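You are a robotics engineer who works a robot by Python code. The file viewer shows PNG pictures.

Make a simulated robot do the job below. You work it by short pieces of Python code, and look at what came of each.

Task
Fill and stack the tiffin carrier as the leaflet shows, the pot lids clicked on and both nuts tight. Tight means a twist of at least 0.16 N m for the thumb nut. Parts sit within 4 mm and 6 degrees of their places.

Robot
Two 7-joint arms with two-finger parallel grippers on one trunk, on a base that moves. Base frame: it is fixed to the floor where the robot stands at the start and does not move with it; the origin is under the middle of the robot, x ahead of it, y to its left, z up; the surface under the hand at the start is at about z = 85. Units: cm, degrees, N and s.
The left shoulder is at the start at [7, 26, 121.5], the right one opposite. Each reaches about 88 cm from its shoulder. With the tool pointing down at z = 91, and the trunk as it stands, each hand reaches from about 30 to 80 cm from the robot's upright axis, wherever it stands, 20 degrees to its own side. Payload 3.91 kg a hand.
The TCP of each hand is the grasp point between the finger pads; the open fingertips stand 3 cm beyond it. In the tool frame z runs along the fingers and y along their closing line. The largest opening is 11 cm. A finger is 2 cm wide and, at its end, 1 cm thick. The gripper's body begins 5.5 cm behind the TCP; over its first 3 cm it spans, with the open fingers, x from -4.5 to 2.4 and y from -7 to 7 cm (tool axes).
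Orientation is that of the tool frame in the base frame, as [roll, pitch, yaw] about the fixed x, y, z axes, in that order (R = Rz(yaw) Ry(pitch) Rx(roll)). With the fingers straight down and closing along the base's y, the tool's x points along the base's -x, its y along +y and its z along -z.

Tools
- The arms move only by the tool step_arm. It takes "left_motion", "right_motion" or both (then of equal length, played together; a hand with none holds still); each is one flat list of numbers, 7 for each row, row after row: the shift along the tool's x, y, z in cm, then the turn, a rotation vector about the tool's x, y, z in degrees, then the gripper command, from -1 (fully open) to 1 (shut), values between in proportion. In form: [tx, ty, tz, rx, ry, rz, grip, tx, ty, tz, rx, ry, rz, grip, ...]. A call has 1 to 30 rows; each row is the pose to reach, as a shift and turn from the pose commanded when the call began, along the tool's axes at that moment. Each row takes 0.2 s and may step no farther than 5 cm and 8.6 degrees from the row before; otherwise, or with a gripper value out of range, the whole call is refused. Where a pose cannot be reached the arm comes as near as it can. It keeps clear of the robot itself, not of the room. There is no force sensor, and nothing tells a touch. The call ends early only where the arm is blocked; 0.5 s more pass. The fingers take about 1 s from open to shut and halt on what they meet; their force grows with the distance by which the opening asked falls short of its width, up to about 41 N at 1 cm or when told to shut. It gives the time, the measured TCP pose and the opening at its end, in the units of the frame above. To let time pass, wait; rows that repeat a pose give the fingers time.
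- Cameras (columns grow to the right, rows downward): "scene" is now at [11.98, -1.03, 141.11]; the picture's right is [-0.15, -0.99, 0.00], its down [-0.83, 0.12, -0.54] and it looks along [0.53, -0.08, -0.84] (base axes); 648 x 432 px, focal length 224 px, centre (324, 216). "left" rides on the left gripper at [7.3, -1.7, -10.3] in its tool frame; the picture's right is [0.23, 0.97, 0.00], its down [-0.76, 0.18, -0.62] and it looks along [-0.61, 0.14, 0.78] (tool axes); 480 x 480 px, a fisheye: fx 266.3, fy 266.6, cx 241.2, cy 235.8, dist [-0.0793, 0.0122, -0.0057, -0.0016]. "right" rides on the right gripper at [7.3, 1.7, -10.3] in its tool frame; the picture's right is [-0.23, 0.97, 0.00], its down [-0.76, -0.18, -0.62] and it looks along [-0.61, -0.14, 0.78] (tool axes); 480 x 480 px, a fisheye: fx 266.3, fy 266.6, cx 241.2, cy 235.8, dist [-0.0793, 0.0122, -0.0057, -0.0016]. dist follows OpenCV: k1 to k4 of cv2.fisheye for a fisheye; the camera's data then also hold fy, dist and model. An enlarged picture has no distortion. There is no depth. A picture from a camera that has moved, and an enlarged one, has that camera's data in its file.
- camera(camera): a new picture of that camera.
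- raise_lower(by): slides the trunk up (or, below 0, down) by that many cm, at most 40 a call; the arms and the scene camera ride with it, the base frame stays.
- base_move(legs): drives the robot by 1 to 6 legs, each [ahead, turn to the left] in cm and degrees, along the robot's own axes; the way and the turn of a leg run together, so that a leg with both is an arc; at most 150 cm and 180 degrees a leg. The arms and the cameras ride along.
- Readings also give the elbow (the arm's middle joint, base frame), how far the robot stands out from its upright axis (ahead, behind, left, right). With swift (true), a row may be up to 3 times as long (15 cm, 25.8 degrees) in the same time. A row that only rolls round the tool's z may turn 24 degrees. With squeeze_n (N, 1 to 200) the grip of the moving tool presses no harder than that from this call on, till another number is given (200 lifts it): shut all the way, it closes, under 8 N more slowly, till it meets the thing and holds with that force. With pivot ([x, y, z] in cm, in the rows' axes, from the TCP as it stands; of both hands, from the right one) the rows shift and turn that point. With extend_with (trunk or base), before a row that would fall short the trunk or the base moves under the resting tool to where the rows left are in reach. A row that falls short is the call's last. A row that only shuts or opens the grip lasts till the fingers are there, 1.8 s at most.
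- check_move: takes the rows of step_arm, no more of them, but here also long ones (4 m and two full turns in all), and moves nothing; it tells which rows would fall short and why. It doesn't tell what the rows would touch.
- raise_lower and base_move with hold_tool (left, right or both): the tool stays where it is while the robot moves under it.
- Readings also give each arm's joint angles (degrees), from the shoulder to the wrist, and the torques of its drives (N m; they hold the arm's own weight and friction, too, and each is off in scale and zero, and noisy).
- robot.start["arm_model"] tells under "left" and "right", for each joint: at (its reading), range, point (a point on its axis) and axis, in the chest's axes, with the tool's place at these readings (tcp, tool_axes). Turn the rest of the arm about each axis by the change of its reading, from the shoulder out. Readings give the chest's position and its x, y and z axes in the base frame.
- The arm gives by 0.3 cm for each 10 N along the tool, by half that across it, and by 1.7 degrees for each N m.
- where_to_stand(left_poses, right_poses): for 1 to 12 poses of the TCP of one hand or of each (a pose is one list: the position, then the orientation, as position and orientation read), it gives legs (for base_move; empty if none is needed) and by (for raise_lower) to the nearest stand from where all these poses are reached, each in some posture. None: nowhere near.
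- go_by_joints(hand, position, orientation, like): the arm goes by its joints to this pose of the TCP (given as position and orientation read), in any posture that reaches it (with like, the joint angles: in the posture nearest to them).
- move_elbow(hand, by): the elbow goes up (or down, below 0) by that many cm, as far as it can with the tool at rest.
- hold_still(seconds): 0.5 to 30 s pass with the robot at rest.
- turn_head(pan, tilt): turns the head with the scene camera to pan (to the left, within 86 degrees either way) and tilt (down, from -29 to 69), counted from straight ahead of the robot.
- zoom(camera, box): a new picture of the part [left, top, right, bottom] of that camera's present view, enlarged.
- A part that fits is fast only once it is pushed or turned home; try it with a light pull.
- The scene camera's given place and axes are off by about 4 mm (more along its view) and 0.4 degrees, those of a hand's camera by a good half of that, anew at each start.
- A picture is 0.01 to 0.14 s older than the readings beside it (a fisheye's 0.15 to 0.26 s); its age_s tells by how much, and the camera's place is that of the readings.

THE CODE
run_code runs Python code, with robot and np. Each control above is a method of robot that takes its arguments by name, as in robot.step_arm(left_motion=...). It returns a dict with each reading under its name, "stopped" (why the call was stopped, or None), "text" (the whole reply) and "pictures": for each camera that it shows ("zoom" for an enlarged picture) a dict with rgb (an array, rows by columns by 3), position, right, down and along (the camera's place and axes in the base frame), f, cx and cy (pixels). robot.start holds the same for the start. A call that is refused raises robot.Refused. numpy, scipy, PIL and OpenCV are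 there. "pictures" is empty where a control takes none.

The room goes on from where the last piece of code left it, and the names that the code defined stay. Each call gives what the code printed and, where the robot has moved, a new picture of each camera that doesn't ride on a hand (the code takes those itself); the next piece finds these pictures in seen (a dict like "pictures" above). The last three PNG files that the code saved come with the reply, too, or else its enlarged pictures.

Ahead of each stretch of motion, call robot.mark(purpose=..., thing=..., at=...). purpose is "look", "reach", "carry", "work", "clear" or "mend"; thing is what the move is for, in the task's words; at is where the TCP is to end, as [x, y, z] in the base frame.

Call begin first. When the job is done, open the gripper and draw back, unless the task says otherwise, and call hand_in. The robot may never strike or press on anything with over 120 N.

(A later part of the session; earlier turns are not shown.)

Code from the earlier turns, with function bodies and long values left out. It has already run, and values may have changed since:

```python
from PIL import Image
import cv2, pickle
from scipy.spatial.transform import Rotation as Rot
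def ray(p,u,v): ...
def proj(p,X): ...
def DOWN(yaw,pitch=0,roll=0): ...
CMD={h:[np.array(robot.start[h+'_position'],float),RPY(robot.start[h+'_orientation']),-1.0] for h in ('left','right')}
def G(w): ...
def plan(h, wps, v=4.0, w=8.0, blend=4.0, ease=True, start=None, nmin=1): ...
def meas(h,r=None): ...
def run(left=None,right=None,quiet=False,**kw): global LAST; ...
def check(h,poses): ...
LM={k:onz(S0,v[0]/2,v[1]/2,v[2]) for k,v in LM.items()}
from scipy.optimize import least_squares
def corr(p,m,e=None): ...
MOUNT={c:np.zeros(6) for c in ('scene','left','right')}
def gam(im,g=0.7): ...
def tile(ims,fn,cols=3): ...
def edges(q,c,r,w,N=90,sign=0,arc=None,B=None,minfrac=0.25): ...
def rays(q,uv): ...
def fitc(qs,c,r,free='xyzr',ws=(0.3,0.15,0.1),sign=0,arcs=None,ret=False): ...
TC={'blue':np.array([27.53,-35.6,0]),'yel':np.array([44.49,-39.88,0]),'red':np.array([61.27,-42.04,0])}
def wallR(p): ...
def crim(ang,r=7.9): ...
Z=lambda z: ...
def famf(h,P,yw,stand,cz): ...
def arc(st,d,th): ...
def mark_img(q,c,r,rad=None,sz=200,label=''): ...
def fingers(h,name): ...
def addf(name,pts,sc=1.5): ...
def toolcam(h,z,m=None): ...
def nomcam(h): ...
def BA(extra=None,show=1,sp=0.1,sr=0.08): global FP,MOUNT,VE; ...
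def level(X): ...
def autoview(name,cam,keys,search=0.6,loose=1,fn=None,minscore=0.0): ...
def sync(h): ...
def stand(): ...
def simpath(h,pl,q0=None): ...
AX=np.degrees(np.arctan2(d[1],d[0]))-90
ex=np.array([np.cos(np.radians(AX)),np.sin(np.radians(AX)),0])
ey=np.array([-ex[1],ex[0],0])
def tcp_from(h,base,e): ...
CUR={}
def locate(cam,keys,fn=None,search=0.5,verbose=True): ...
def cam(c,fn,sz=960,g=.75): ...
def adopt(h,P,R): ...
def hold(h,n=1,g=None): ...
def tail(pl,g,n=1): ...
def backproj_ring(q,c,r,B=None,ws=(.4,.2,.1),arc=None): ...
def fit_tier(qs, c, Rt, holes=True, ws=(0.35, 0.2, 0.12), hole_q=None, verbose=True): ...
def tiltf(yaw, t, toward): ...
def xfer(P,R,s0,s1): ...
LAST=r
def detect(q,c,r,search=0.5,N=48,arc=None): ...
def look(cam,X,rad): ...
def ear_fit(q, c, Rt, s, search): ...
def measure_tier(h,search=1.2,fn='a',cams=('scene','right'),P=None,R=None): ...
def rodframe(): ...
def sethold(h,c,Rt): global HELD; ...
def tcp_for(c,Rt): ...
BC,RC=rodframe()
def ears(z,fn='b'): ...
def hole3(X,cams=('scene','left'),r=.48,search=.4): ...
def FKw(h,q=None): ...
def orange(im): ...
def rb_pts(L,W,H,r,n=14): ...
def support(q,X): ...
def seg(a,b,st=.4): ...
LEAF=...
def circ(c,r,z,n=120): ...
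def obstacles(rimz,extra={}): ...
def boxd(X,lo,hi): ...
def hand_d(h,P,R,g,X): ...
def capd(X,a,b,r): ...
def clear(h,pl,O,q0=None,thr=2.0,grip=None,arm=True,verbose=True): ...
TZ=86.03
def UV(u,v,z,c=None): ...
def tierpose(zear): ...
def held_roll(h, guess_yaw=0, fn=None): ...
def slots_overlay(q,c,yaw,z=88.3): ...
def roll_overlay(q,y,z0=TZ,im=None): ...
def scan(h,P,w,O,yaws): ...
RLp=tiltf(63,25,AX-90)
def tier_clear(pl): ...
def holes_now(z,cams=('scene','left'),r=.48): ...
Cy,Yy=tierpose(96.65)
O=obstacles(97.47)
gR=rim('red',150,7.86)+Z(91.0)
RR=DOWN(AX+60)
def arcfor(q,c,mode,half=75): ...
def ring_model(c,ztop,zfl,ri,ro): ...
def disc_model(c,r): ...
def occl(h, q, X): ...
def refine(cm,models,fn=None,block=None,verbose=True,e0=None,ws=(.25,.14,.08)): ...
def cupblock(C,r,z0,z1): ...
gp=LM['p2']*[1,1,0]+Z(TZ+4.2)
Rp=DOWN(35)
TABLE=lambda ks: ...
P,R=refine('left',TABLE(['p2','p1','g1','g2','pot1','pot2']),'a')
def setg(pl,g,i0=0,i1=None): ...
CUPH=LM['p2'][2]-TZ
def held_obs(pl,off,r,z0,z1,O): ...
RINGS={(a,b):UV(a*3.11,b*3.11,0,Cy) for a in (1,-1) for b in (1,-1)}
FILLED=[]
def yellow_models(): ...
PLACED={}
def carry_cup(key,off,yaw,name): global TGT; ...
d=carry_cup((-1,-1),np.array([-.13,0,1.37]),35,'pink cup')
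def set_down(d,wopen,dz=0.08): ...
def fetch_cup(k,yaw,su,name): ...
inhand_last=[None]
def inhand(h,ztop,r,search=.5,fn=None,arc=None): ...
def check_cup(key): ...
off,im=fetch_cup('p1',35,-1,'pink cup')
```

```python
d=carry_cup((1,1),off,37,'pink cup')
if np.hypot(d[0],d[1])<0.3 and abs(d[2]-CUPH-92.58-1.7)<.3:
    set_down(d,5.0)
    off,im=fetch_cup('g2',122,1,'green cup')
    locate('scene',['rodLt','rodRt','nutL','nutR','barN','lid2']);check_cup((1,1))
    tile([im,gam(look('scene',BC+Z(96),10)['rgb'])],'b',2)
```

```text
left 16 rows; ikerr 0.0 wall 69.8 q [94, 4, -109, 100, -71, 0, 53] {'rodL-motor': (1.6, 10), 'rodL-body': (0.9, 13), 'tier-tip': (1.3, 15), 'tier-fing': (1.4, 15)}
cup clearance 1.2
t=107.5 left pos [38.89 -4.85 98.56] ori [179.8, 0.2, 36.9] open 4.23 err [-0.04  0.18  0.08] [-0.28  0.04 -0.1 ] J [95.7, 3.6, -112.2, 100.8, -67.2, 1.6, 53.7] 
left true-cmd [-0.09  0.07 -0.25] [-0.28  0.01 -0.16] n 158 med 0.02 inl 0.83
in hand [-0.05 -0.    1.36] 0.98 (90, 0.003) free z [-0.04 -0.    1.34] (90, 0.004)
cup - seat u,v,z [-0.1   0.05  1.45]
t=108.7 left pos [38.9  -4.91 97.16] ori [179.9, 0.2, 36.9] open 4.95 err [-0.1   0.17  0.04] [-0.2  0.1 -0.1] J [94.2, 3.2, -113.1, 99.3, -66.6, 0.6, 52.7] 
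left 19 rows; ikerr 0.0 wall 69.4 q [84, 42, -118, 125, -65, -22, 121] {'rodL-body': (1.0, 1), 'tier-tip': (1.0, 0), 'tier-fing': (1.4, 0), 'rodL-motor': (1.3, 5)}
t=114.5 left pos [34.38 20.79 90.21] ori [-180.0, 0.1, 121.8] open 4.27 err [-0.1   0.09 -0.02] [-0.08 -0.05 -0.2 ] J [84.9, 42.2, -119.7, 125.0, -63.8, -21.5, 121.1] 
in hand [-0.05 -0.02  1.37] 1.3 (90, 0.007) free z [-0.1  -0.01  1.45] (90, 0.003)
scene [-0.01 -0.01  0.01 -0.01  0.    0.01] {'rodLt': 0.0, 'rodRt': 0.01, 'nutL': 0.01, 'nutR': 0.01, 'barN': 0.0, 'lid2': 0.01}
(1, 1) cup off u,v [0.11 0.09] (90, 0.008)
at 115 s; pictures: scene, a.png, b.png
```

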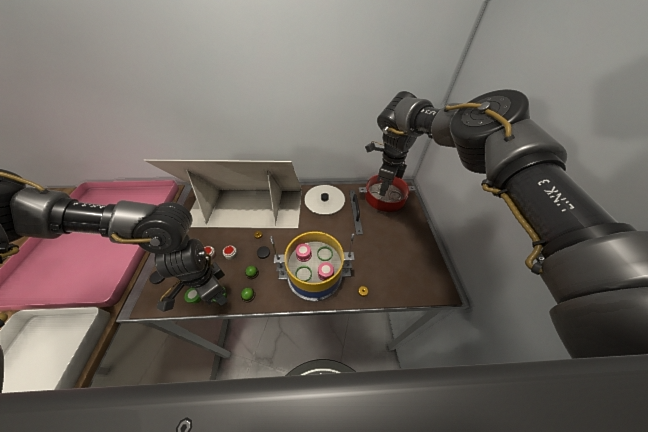

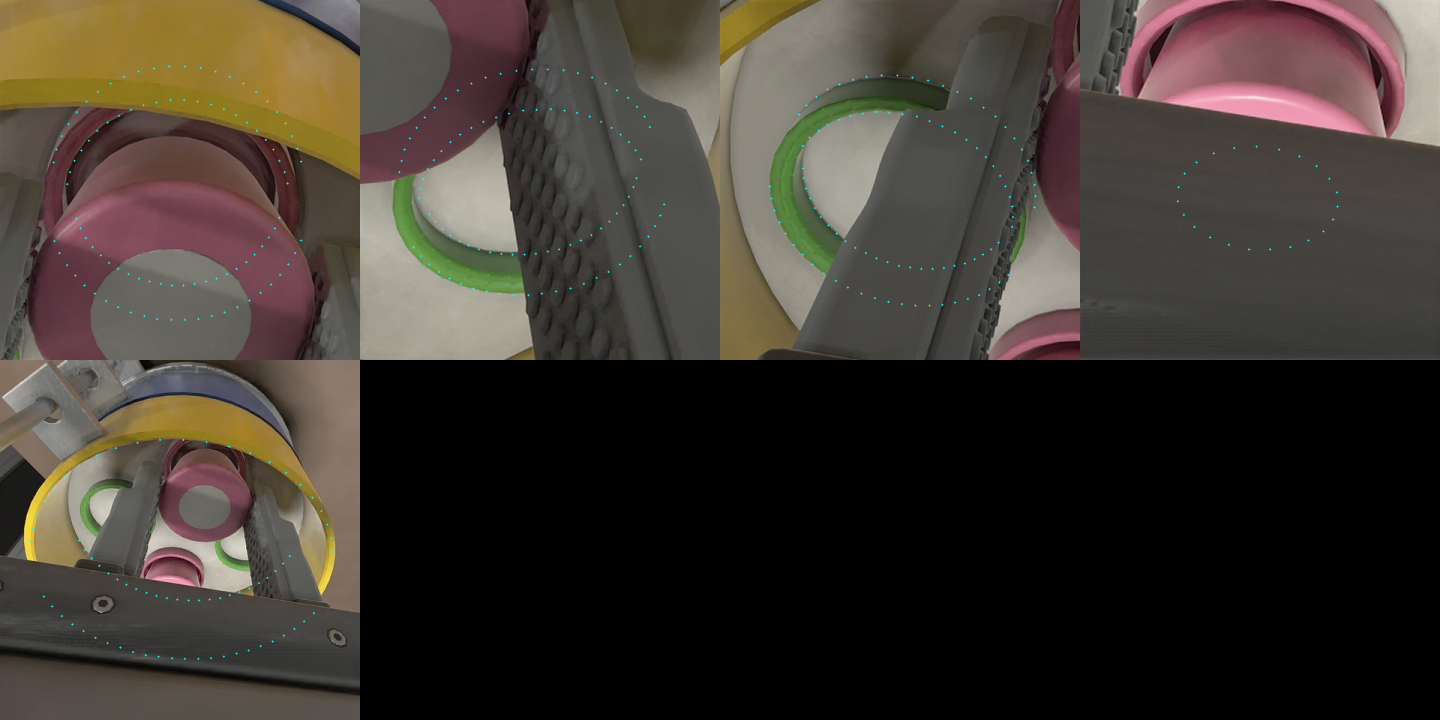

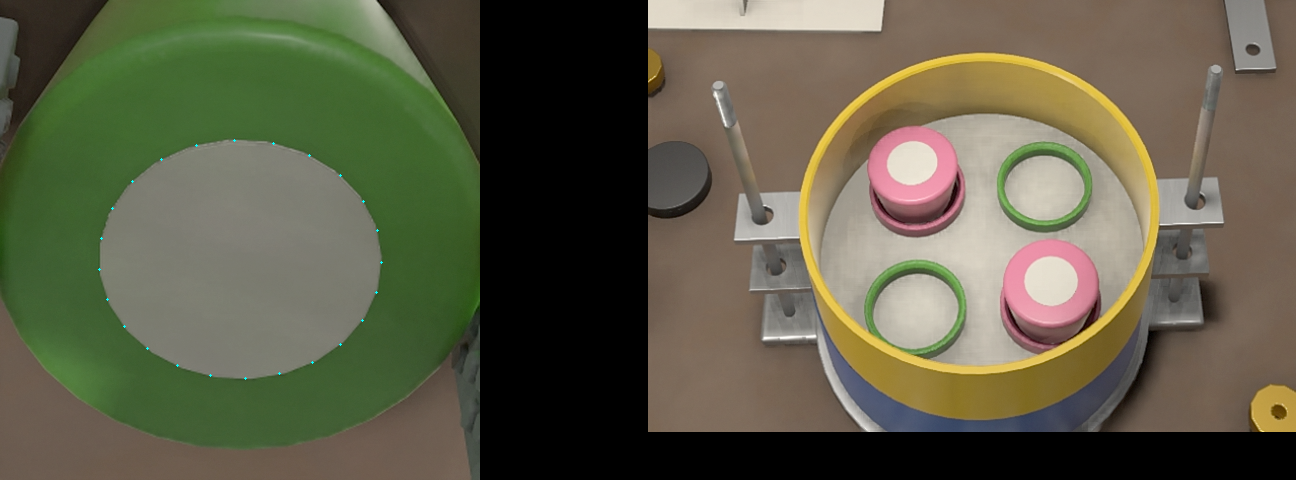

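```python
d=carry_cup((1,-1),off,121,'green cup')
if np.hypot(d[0],d[1])<0.3 and abs(d[2]-CUPH-92.58-1.7)<.3:
    set_down(d,5.0)
    off,im=fetch_cup('g1',121,1,'green cup')
    locate('scene',['rodLt','rodRt','nutL','nutR','barN','lid2']);check_cup((1,-1))
    tile([im,gam(look('scene',BC+Z(96),10)['rgb'])],'b',2)
```

```text
left 14 rows; ikerr 0.0 wall 63.7 q [94, -5, -109, 91, -70, 4, 138] {'rodL-body': (1.0, 6), 'rodR-body': (0.7, 12), 'tier-tip': (1.3, 13), 'tier-fing': (1.5, 13)}
cup clearance 1.0
t=118.0 left pos [ 37.76 -11.    98.51] ori [-179.9, 0.0, 120.8] open 4.27 err [ 0.08  0.08 -0.06] [-0.05  0.09 -0.2 ] J [95.5, -5.9, -111.6, 91.6, -67.7, 5.0, 138.5] 
left true-cmd [ 0.04 -0.01 -0.1 ] [ 0.08  0.46 -0.32] n 425 med 0.015 inl 0.8
in hand [-0.1  -0.01  1.45] 1.42 (90, 0.003) free z [-0.1  -0.01  1.45] (90, 0.003)
cup - seat u,v,z [ 0.03 -0.    1.6 ]
t=119.0 left pos [ 37.54 -11.02  96.88] ori [-179.9, -0.1, 120.9] open 4.97 err [-0.12  0.05 -0.17] [ 0.03  0.14 -0.1 ] J [93.8, -6.1, -112.6, 90.5, -67.0, 3.7, 137.8] 
left 17 rows; ikerr 0.0 wall 63.5 q [88, 53, -125, 122, -59, -19, 106] {'rodR-body': (0.7, 0), 'tier-tip': (1.1, 0), 'tier-fing': (1.5, 0), 'ears-tip': (2.0, 0), 'rodL-body': (1.6, 6)}
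t=124.2 left pos [35.86 27.64 90.1 ] ori [-179.9, 0.0, 120.8] open 4.26 err [ 0.06  0.07 -0.13] [-0.05  0.09 -0.2 ] J [88.1, 52.7, -125.0, 122.0, -58.5, -19.3, 105.3] 
in hand [-0.05 -0.    1.37] 1.39 (90, 0.004) free z [-0.02 -0.01  1.32] (90, 0.003)
scene [-0.01 -0.01  0.01 -0.    0.    0.  ] {'rodLt': 0.0, 'rodRt': 0.01, 'nutL': 0.0, 'nutR': 0.01, 'barN': 0.01, 'lid2': 0.01}
(1, -1) cup off u,v [0.04 0.09] (90, 0.003)
at 124 s; pictures: scene, a.png, b.png
```

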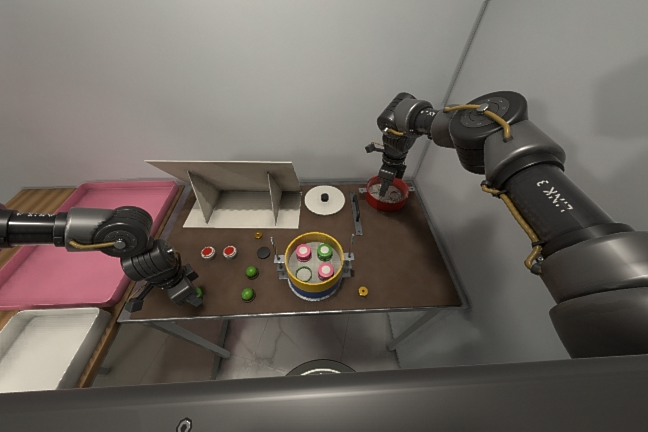

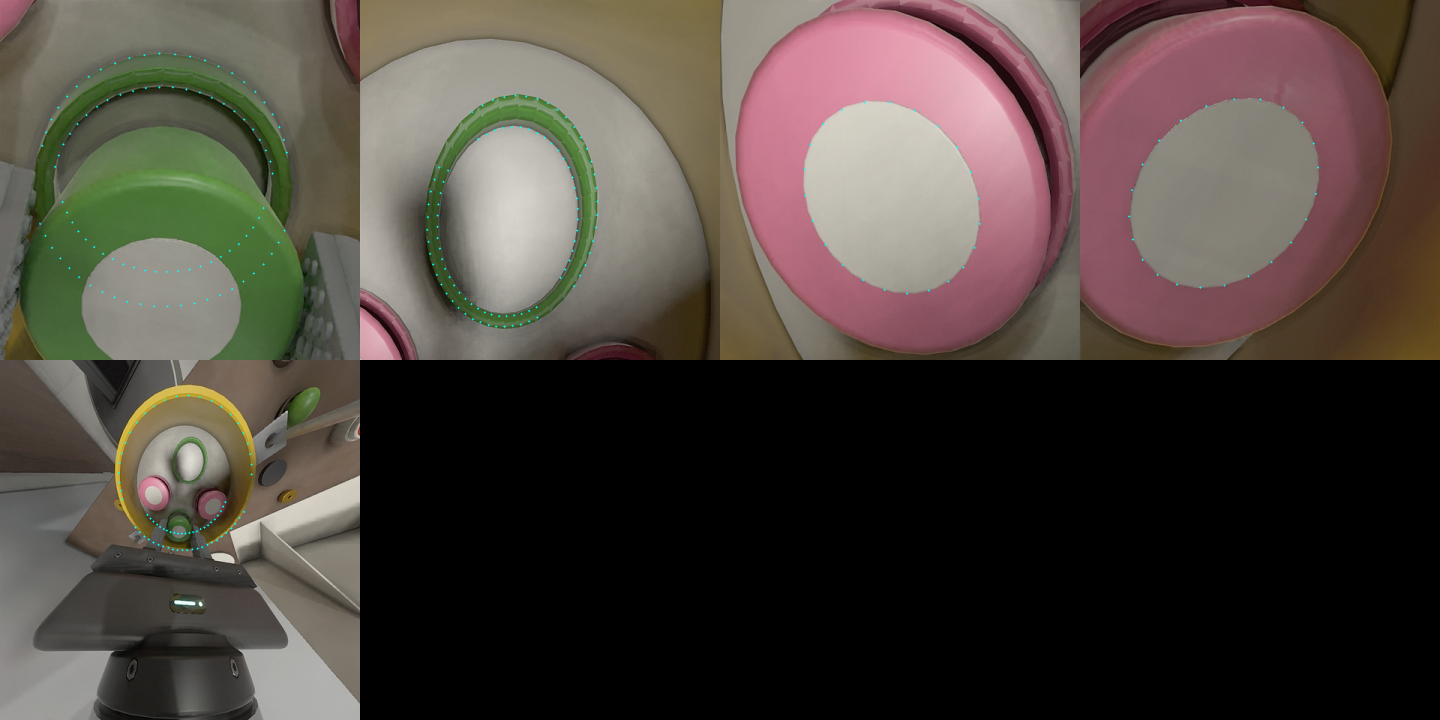

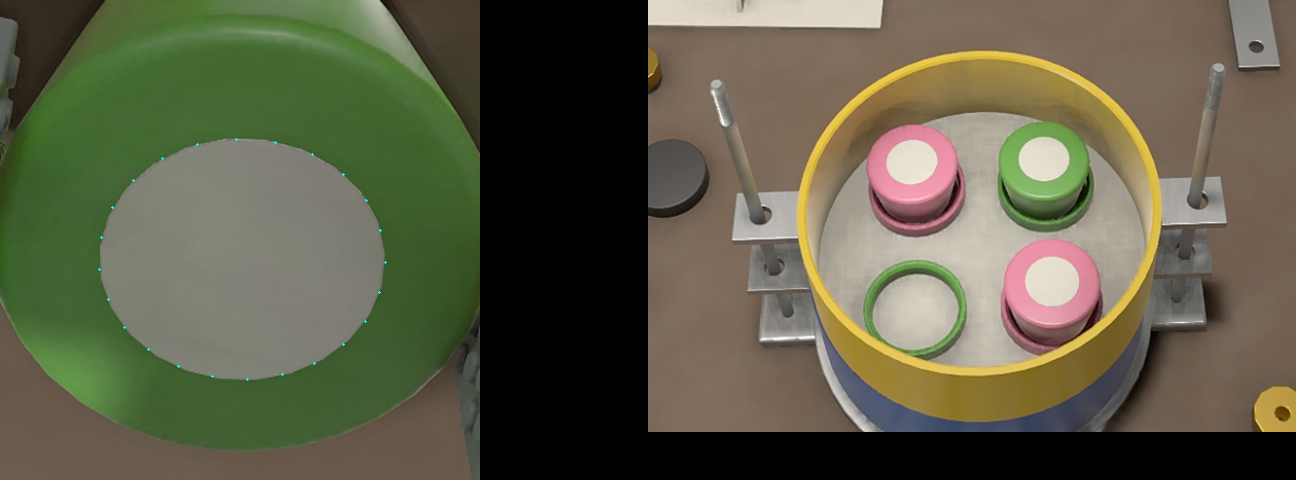

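```python
d=carry_cup((-1,1),off,121,'green cup')
Pm,Rm=meas('left');print('by reading',Pm+Rm.apply(off)-RINGS[(-1,1)]-Z(92.58+CUPH))
X=CMD['left'][0]+CMD['left'][1].apply(off);tile([gam(look('scene',X,6)['rgb'])],'b',1)
```

```text
left 14 rows; ikerr 0.0 wall 68.5 q [97, 2, -113, 114, -66, -3, 151] {'rodL-motor': (1.6, 8), 'rodL-body': (0.9, 13), 'tier-tip': (1.4, 12), 'tier-fing': (1.5, 13)}
cup clearance 1.3
t=127.4 left pos [32.68 -3.73 98.39] ori [-180.0, 0.0, 120.8] open 4.26 err [-0.1   0.14 -0.06] [-0.   0.  -0.2] J [97.5, 1.8, -113.8, 113.8, -65.4, -2.2, 151.0] 
left true-cmd [0.09 0.1  0.31] [ 0.59  0.47 -0.27] n 68 med 0.014 inl 0.88
in hand [-0.02 -0.01  1.32] 1.39 (90, 0.003) free z [-0.02 -0.01  1.33] (90, 0.003)
cup - seat u,v,z [0.06 0.12 2.01]
by reading [-0.1   0.14  1.64]
at 127 s; pictures: scene, a.png, b.png
```

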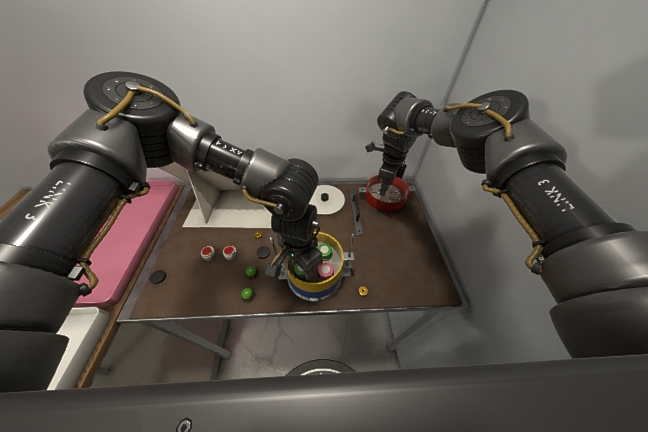

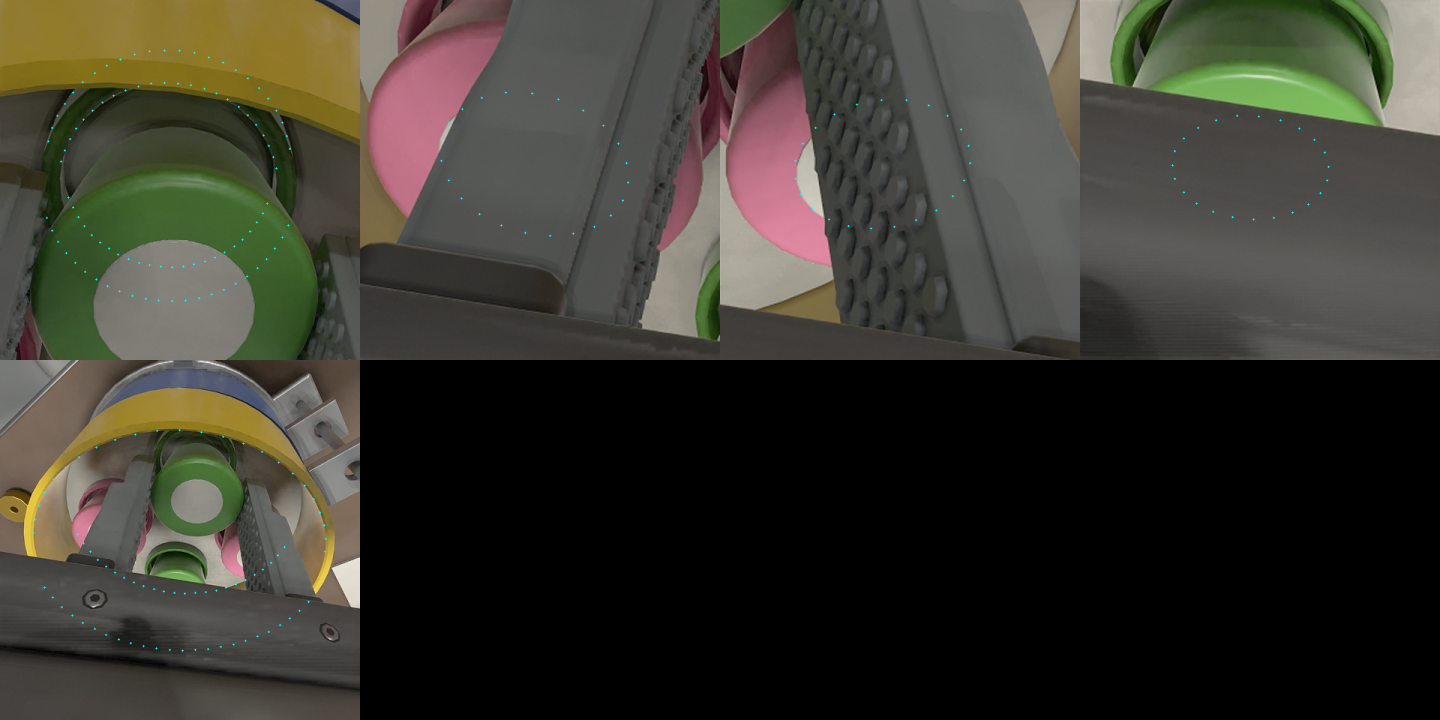

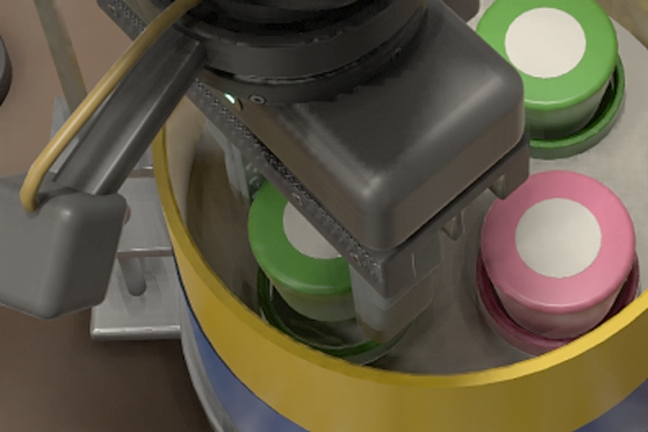

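```python
set_down(np.array([0.02,0.11,92.58+CUPH+1.67]),5.0)
RED_M=[ring_model(UV(a,b,0,TC['red']),87.55,86.78,ri,ri+.33) for a,b,ri in ((0,4,2.2),(0,-4,2.2),(4.6,0,1.7),(-4.6,0,1.7))]
P,R=locate('right',['redL','barF','barN','knob','redR'],'b');adopt('right',P,R)
P0=CMD['left'][0]
pl=plan('left',[(P0+Z(7),None,None,3),(UV(-6,9,108),DOWN(105),None),((38,21,118),RLp,None)],blend=[1.2,4]);clear('left',pl,O,thr=3)
pr=plan('right',[(gR,RR,None)],v=2.2); pr=hold('right',len(pl)-len(pr))+pr
robot.mark(purpose='reach',thing='red tier',at=gR.round(1).tolist())
if clear('left',pl,{k:O[k] for k in ('rodL','rodR','leaf','ears')},verbose=False)>.7:
    run(left=pl,right=pr);print(LAST['right_elbow'],wallR(LAST['right_elbow']))
    run(right=hold('right',1,1.0),squeeze_n=200)
    locate('scene',['rodLt','rodRt','nutL','nutR','lid2','pot1'])
    for k in RINGS: check_cup(k)
    q=look('scene',BC+Z(96),10);Image.fromarray(gam(q['rgb'])).resize((1296,864),Image.LANCZOS).save('a.png');_=cam('right','c',720)
```

```text
t=128.5 left pos [32.72 -3.89 96.74] ori [-180.0, 0.0, 120.8] open 4.98 err [-0.04  0.06 -0.12] [-0.   0.  -0.2] J [95.5, 1.3, -114.9, 112.3, -65.0, -3.9, 150.0] 
right true tcp [ 55.38 -36.59  98.96] true-cmd [-0.01  0.11 -0.04] [ 0.15  0.33 -0.26] {'redL': 0.03, 'barF': 0.03, 'barN': 0.01, 'redR': 0.02}
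left 12 rows; ikerr 0.0 wall 68.4 q [120, 64, -105, 129, -67, 27, 57] {'rodL-body': (1.0, 1), 'tier-tip': (1.2, 0), 'tier-fing': (1.3, 0), 'ears-tip': (2.2, 0), 'ears-fing': (2.5, 0), 'rodL-fing': (1.2, 4), 'rodL-tip': (1.6, 4)}
t=131.7 left pos [ 38.08  21.05 117.8 ] ori [172.4, 24.4, 61.1] open 4.98 err [ 0.08  0.05 -0.2 ] [-0.49  0.05 -0.25] J [118.3, 64.0, -102.9, 128.7, -67.2, 27.3, 56.0] 
t=131.7 right pos [ 55.27 -36.86  90.88] ori [179.8, 0.2, 49.2] open 2.18 err [-0.12 -0.16 -0.12] [-0.28 -0.02  0.04] J [84.3, 5.0, -132.6, 33.1, -58.0, 30.8, -110.3] 
[31.84, -34.92, 125.39] 17.040309380562654
t=132.2 right pos [ 55.29 -36.81  90.88] ori [179.9, 0.1, 49.2] open 0.28 err [-0.1  -0.11 -0.12] [-0.14 -0.01  0.04] J [84.2, 4.9, -132.8, 32.8, -58.0, 31.2, -110.3] 
scene [-0.01 -0.02  0.   -0.    0.    0.01] {'rodLt': 0.01, 'rodRt': 0.01, 'nutL': 0.01, 'nutR': 0.01, 'lid2': 0.01, 'pot1': 0.01}
(1, 1) cup off u,v [0.11 0.09] (90, 0.007)
(1, -1) cup off u,v [0.04 0.1 ] (90, 0.004)
(-1, 1) cup off u,v [0.04 0.01] (90, 0.005)
(-1, -1) cup off u,v [0.02 0.01] (90, 0.009)
at 132 s; pictures: scene, b.png, a.png, c.png
```

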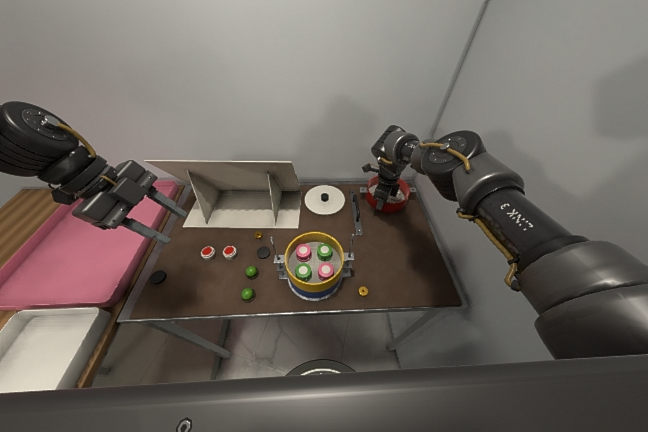

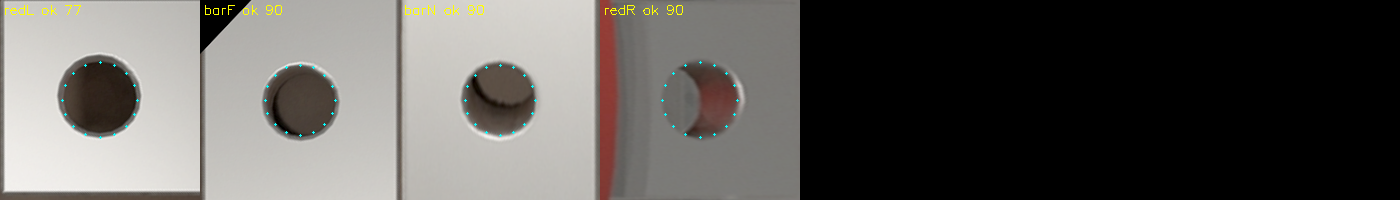

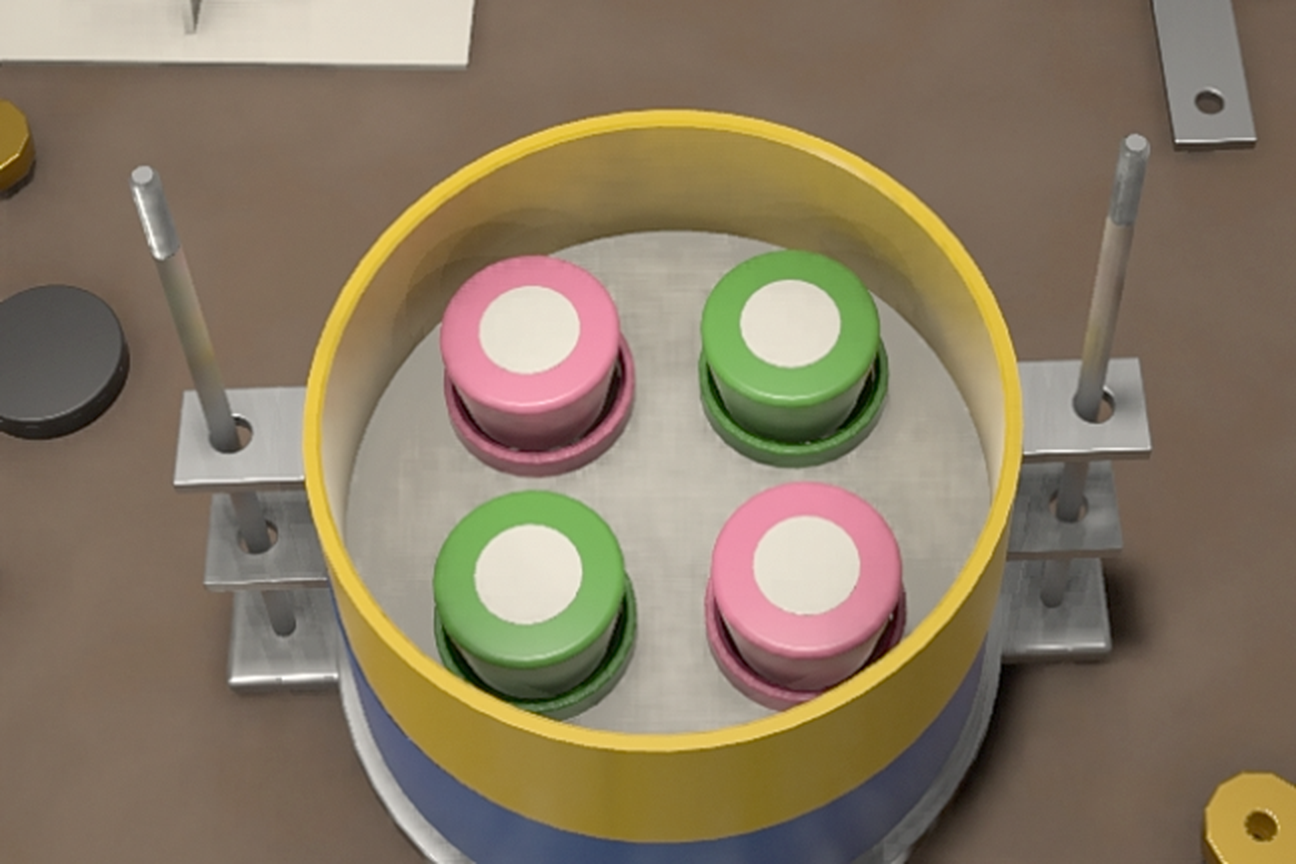

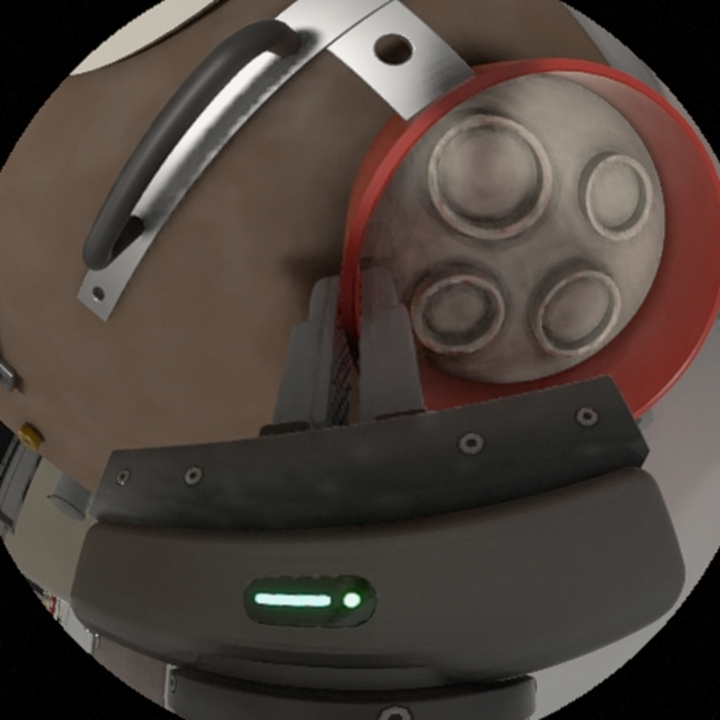

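```python
HELD=(RR.inv().apply(TC['red']+Z(91.62)-gR),RR.inv()*Rot.from_euler('z',AX,degrees=True))
P,R=tcp_for(BC+Z(114.6),RC)
robot.mark(purpose='carry',thing='red tier',at=P.round(1).tolist())
pl=plan('right',[(gR+Z(8)-0.5*ex+0.3*ey,None,None,2.5),((43,-20,P[2]+.3),None,None,3.5),(P,R,None,3.5)],blend=[3,4]);clear('right',pl,O,thr=3);t=check('right',pl)['text'];print(t,tier_clear(pl))
lm=min(np.hypot(np.maximum(np.linalg.norm((LEAF-(p_+R_.apply(HELD[0])))[:,:2],axis=1)-11,0),0).min() for p_,R_,g in pl);print('leaflet',lm)
if tier_clear(pl)>1.2 and 'every row' in t and lm>1:
    run(right=pl)
    locate('scene',['rodLt','rodRt','pot1','pot2','lid2','nutL','nutR','barN','barF'])
    locate('right',['rodLt','lid2','nutL','pot2','pot1','knob','barN'],'b')
    locate('left',['pot2','lid2','nutL','nutR','rodLt'])
    _=cam('right','c',720)
    c=CMD['right'][0]+CMD['right'][1].apply(HELD[0]); q=look('scene',c-Z(3),14); Image.fromarray(gam(q['rgb'])).resize((1296,864),Image.LANCZOS).save('a.png')
```

```text
right 18 rows; ikerr 0.0 wall 10.5 q [109, -7, -91, 112, -80, 16, -29] {}
every row is in reach 1.8
leaflet 5.366607138504566
t=137.1 right pos [ 29.04  -2.24 113.56] ori [179.7, 0.3, 49.3] open 0.3 err [-0.22  0.01 -0.42] [-0.42 -0.03  0.05] J [115.9, -7.8, -98.9, 113.3, -68.5, 18.7, -27.2] 
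scene [ 0.   -0.02  0.01  0.    0.01 -0.  ] {'rodRt': 0.02, 'pot1': 0.0, 'pot2': 0.01, 'nutR': 0.01, 'barN': 0.01, 'barF': 0.02}
right true tcp [ 29.    -1.86 113.64] true-cmd [-0.25  0.39 -0.34] [-0.41  0.01 -0.23] {'rodLt': 0.03, 'knob': 0.02}
left true tcp [ 38.08  21.04 117.92] true-cmd [ 0.08  0.04 -0.08] [-0.24  0.07 -0.07] {'pot2': 0.01, 'lid2': 0.02, 'nutL': 0.01, 'rodLt': 0.01}
at 137 s; pictures: scene, b.png, c.png, a.png
```

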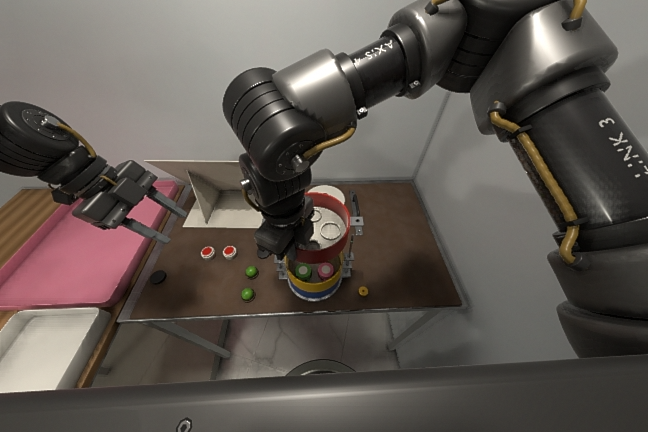

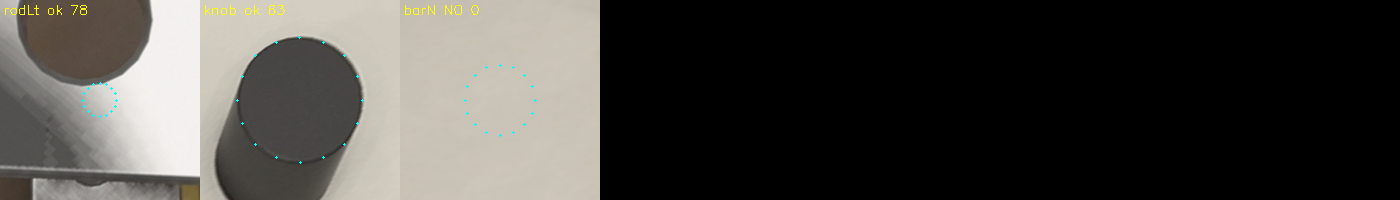

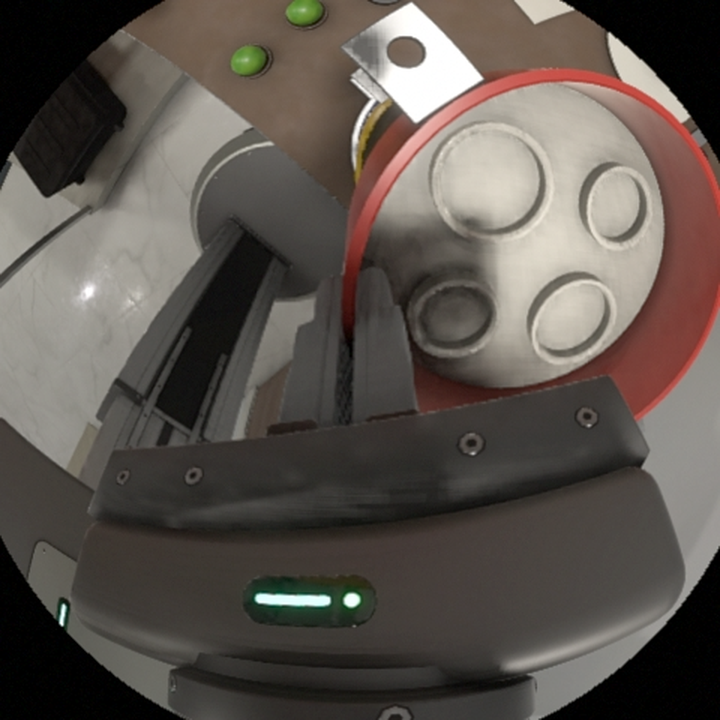

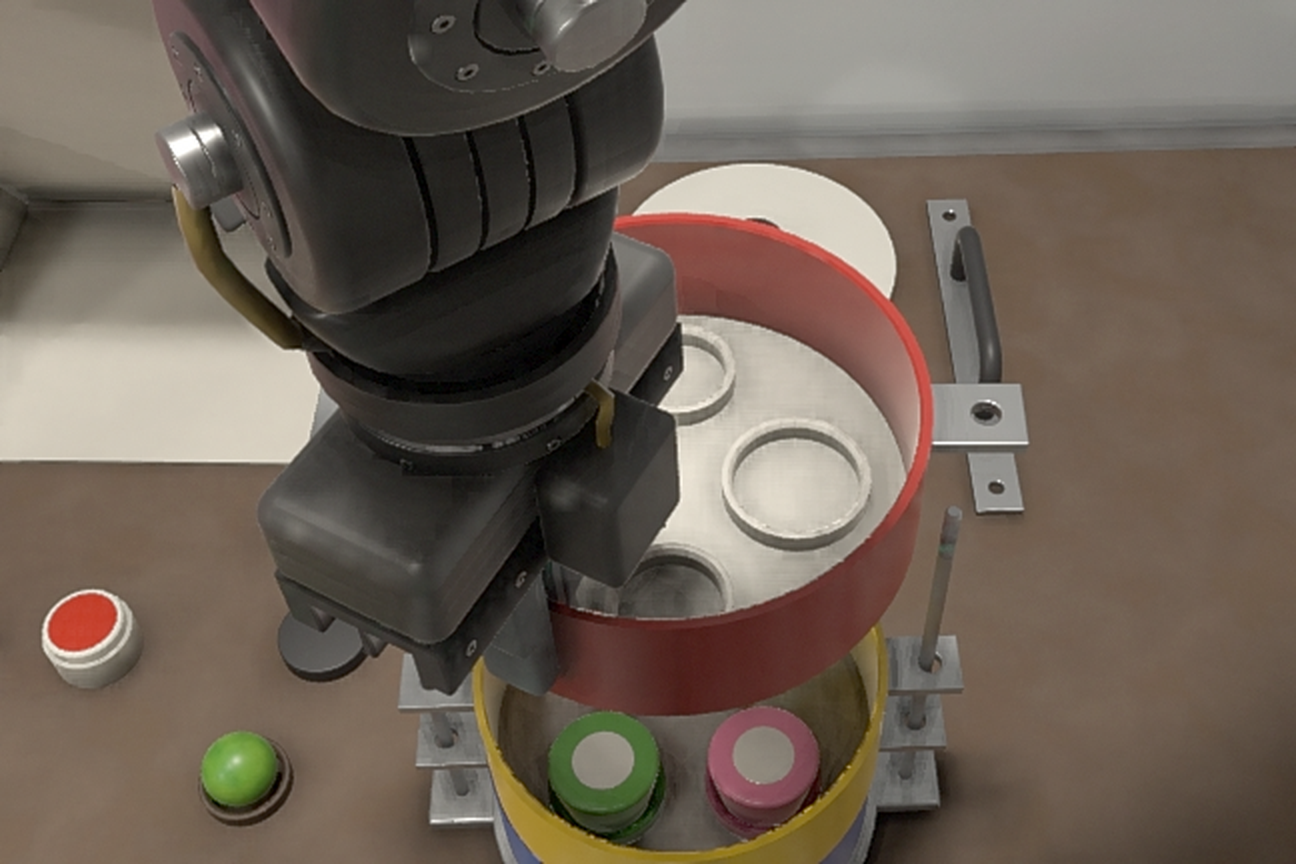

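```python
def rawzoom(cm,X,rad):
    b=robot.camera(camera=cm)['pictures'][cm]; c=corr(b,MOUNT[cm]); H,W=b['rgb'].shape[:2]
    dd=np.array([[i,j,k] for i in (-1,0,1) for j in (-1,0,1) for k in (-1,0,1) if (i,j,k)!=(0,0,0)],float); dd/=np.linalg.norm(dd,axis=1,keepdims=True)
    pts=proj(c,np.asarray(X)+rad*dd); lo=pts.min(0);hi=pts.max(0)
    return robot.zoom(camera=cm,box=[int(max(0,lo[0])),int(max(0,lo[1])),int(min(W,hi[0]+1)),int(min(H,hi[1]+1))])['pictures']['zoom']
def joint_red(c,Rt,search=1.0,fn='a',use_left=True):
    c=np.array(c);HQ=[];ims=[];e=np.zeros(6)
    cq=lambda cm,z,e:corr(z,MOUNT[cm],e if cm=='right' else CUR.get(cm))
    for cm,s in (('scene',-1),('right',1))+((('left',1),) if use_left else ()):
        X=c+Rt.apply([0,9.8*s,-.7]);z=rawzoom(cm,X,1.7);q=cq(cm,z,e);x,sc,info=detect(q,X,.5 if cm=='right' else .48,search);print(cm,x,sc,info);ims.append(mark_img(q,x,.5,1.6,400,cm))
        if info[0]>50: HQ.append((cm,z,proj(q,x),s))
    ZS=[('scene',rawzoom('scene',c,10))]+[('right',rawzoom('right',c+Rt.apply([7.9*np.cos(np.radians(a)),7.9*np.sin(np.radians(a)),0]),4)) for a in (-40,0,40,90,125)]
    for w in (None,.18,.15,.1):
        E=[]
        if w:
            for cm,z in ZS:
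                q=cq(cm,z,e)
                for r,dz in ((8.09,-.04),(7.69,-.04)):
                    uv=edges(q,c+Rt.apply([0,0,dz]),r,w,N=120,B=Rt,arc=(-160,10) if cm=='scene' else (-60,135))
                    if len(uv): E.append((cm,z,uv,r,dz))
        def f(y):
            R2=Rot.from_rotvec(np.radians(y[3:6]))*Rt;c2=c+y[:3];out=[]
            for cm,z,uv,r,dz in E:
                q=cq(cm,z,y[6:]);o=R2.inv().apply(q['position']-c2);dl=R2.inv().apply(rays(q,uv));p=o+dl*((dz-o[2])/dl[:,2])[:,None];out.append((np.hypot(p[:,0],p[:,1])-r)/.25)
            for cm,z,uv,s in HQ:
                o,d=ray(cq(cm,z,y[6:]),*uv);out.append(np.cross(c2+R2.apply([0,9.8*s,-.7])-o,d)/.03)
            out+=[y[6:]/np.array([.1]*3+[.1]*3),y[3:5]/(1. if w else .3),y[:3]/2];return np.concatenate(out)
        s_=least_squares(f,np.r_[np.zeros(6),e],loss='cauchy' if w else 'linear',f_scale=1.0);y=s_.x;c=c+y[:3];Rt=Rot.from_rotvec(np.radians(y[3:6]))*Rt;e=y[6:]
    print('tier',c,Rt.as_euler('xyz',degrees=True),'e',e,'med',np.median(np.abs(s_.fun)).round(2))
    for cm,z,uv,s in HQ: o,d=ray(cq(cm,z,e),*uv);print(' hole res',cm,np.linalg.norm(np.cross(c+Rt.apply([0,9.8*s,-.7])-o,d)).round(3),end='')
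    print();CUR['right']=e
    for cm,z in (ZS[0],ZS[2],ZS[4]):
        q=cq(cm,z,e);im=gam(q['rgb']).copy()
        for a in np.linspace(0,2*np.pi,90):
            u,v=proj(q,c+Rt.apply([8.09*np.cos(a),8.09*np.sin(a),0]))
            if abs(u)<3000 and abs(v)<3000: cv2.circle(im,(int(u),int(v)),1,(0,255,255),-1)
        ims.append(im)
    tile(ims,fn,3)
    for s,k in ((1,'rodLt'),(-1,'rodRt')): d=c+Rt.apply([0,9.8*s,-.7])-LM[k];print(k,'hole-rod u,v,z',np.array([d@ex,d@ey,d[2]]))
    return c,Rt
c,Rt_=joint_red(CMD['right'][0]+CMD['right'][1].apply(HELD[0])-Z(.4),CMD['right'][1]*HELD[1],use_left=False)
```

```text
scene [ 32.67 -17.11 113.5 ] 1.31 (85, 0.006)
right [ 37.21   2.01 113.5 ] 2.03 (90, 0.003)
tier [ 34.88  -7.55 114.17] [ -0.58  -0.42 -13.34] e [-0.08 -0.01 -0.04  0.01  0.01 -0.01] med 0.07
 hole res scene 0.005 hole res right 0.018
rodLt hole-rod u,v,z [ 0.16 -0.23  6.12]
rodRt hole-rod u,v,z [-0.73 -0.24  6.33]
at 137 s; pictures: a.png
```

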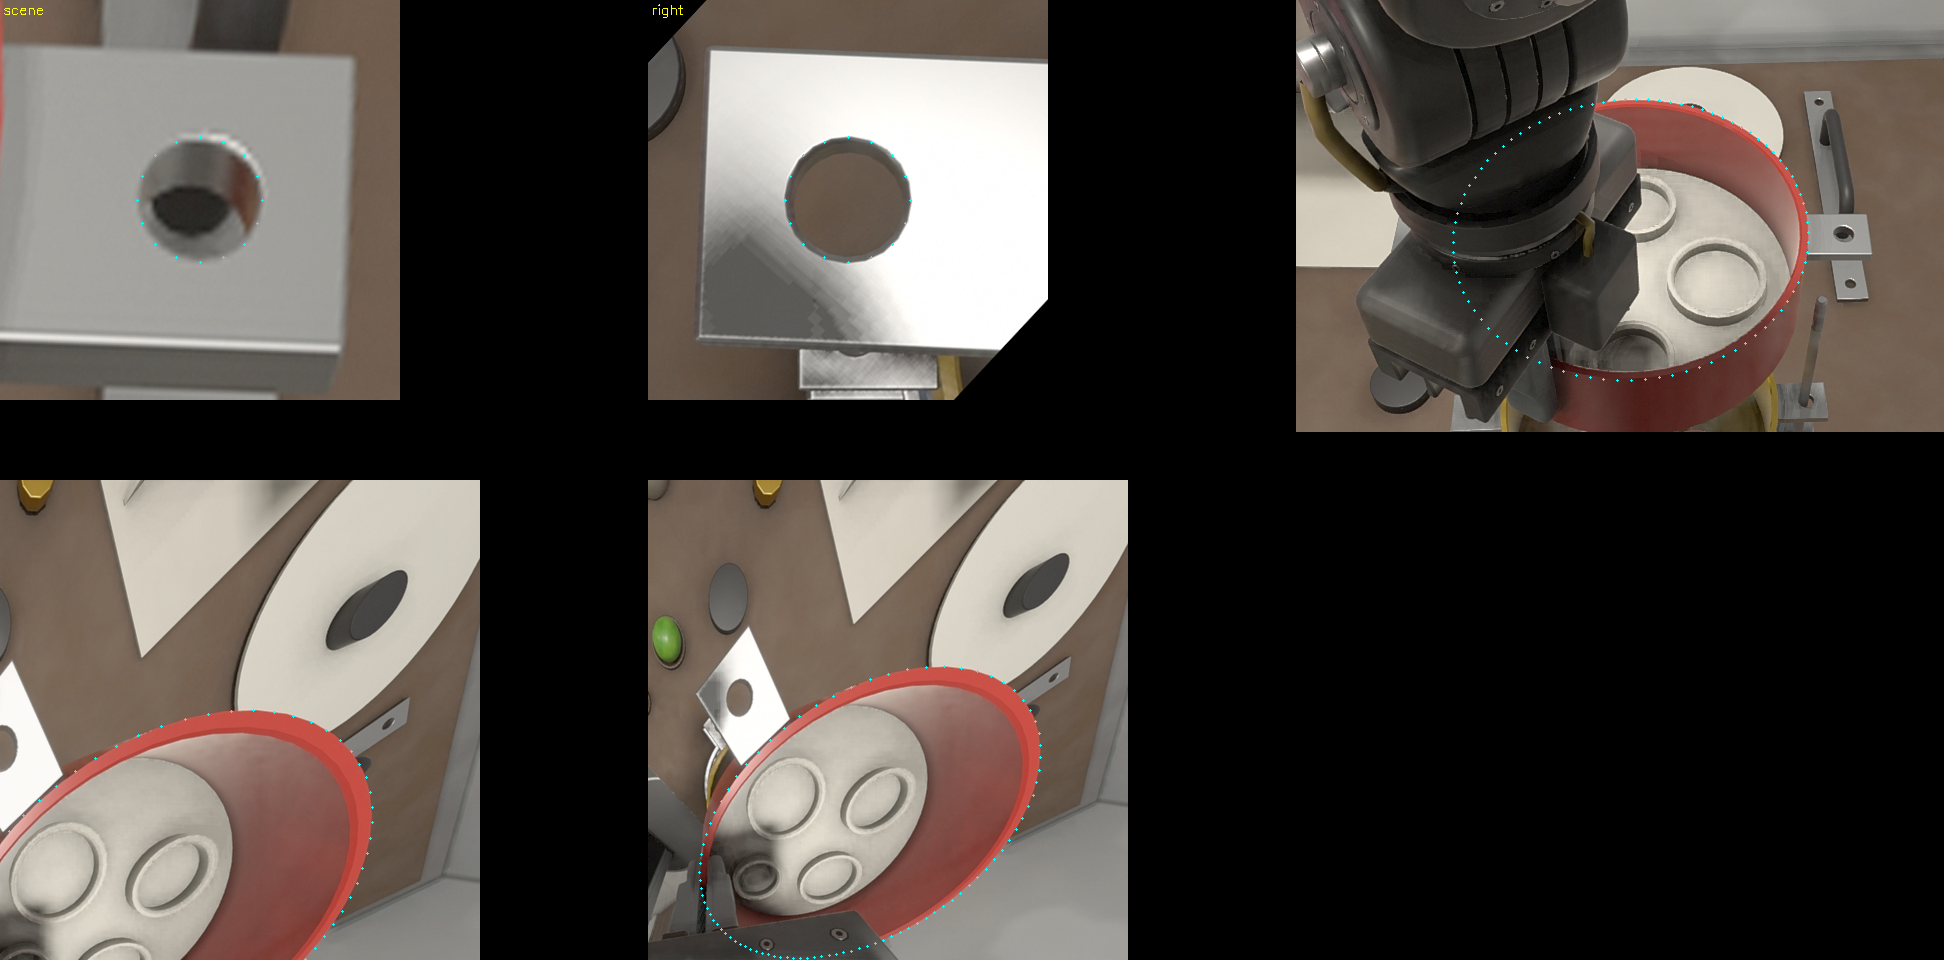

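```python
sethold('right',c,Rt_)
P,R=tcp_for(BC+Z(109.15),RC);run(right=plan('right',[(P,R,None)],v=1.8))
locate('scene',['pot1','pot2','nutR','barN','barF','nutL'])
locate('left',['pot2','lid2','nutL','nutR','rodLt'])
c,Rt_=joint_red(BC+Z(109.15),RC,.6)
tile([gam(q['rgb']) for q in (look('left',LM['rodLt']+Z(.5),2.5),look('right',LM['rodLt']+Z(.8),2),look('scene',LM['rodRt']+Z(.5),3))],'b')
```

```text
t=138.3 right pos [ 29.29  -2.51 108.61] ori [-179.7, 0.0, 51.6] open 0.3 err [-0.06 -0.17 -0.44] [-0.46 -0.07 -0.24] J [110.2, -8.7, -103.4, 113.1, -66.8, 12.2, -30.2] 
scene [-0.   -0.01  0.01 -0.    0.01 -0.  ] {'pot1': 0.0, 'pot2': 0.01, 'nutR': 0.01, 'barF': 0.01, 'nutL': 0.0}
left true tcp [ 38.11  21.06 117.9 ] true-cmd [ 0.11  0.06 -0.1 ] [-0.24  0.06 -0.08] {'pot2': 0.01, 'lid2': 0.02, 'nutL': 0.01, 'rodLt': 0.01}
scene [ 33.45 -17.09 108.45] 1.44 (90, 0.006)
right [ 37.13   2.21 108.45] 1.76 (85, 0.012)
left [ 36.4    2.85 108.45] 0.51 (60, 0.035)
tier [ 34.98  -7.45 108.93] [-0.5   0.49 -7.89] e [-0.87  0.04 -0.02  0.01 -0.01 -0.02] med 0.21
 hole res scene 0.075 hole res right 0.016 hole res left 0.006
rodLt hole-rod u,v,z [-0.71 -0.11  0.89]
rodRt hole-rod u,v,z [ 0.27 -0.11  1.07]
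at 138 s; pictures: scene, a.png, b.png
```

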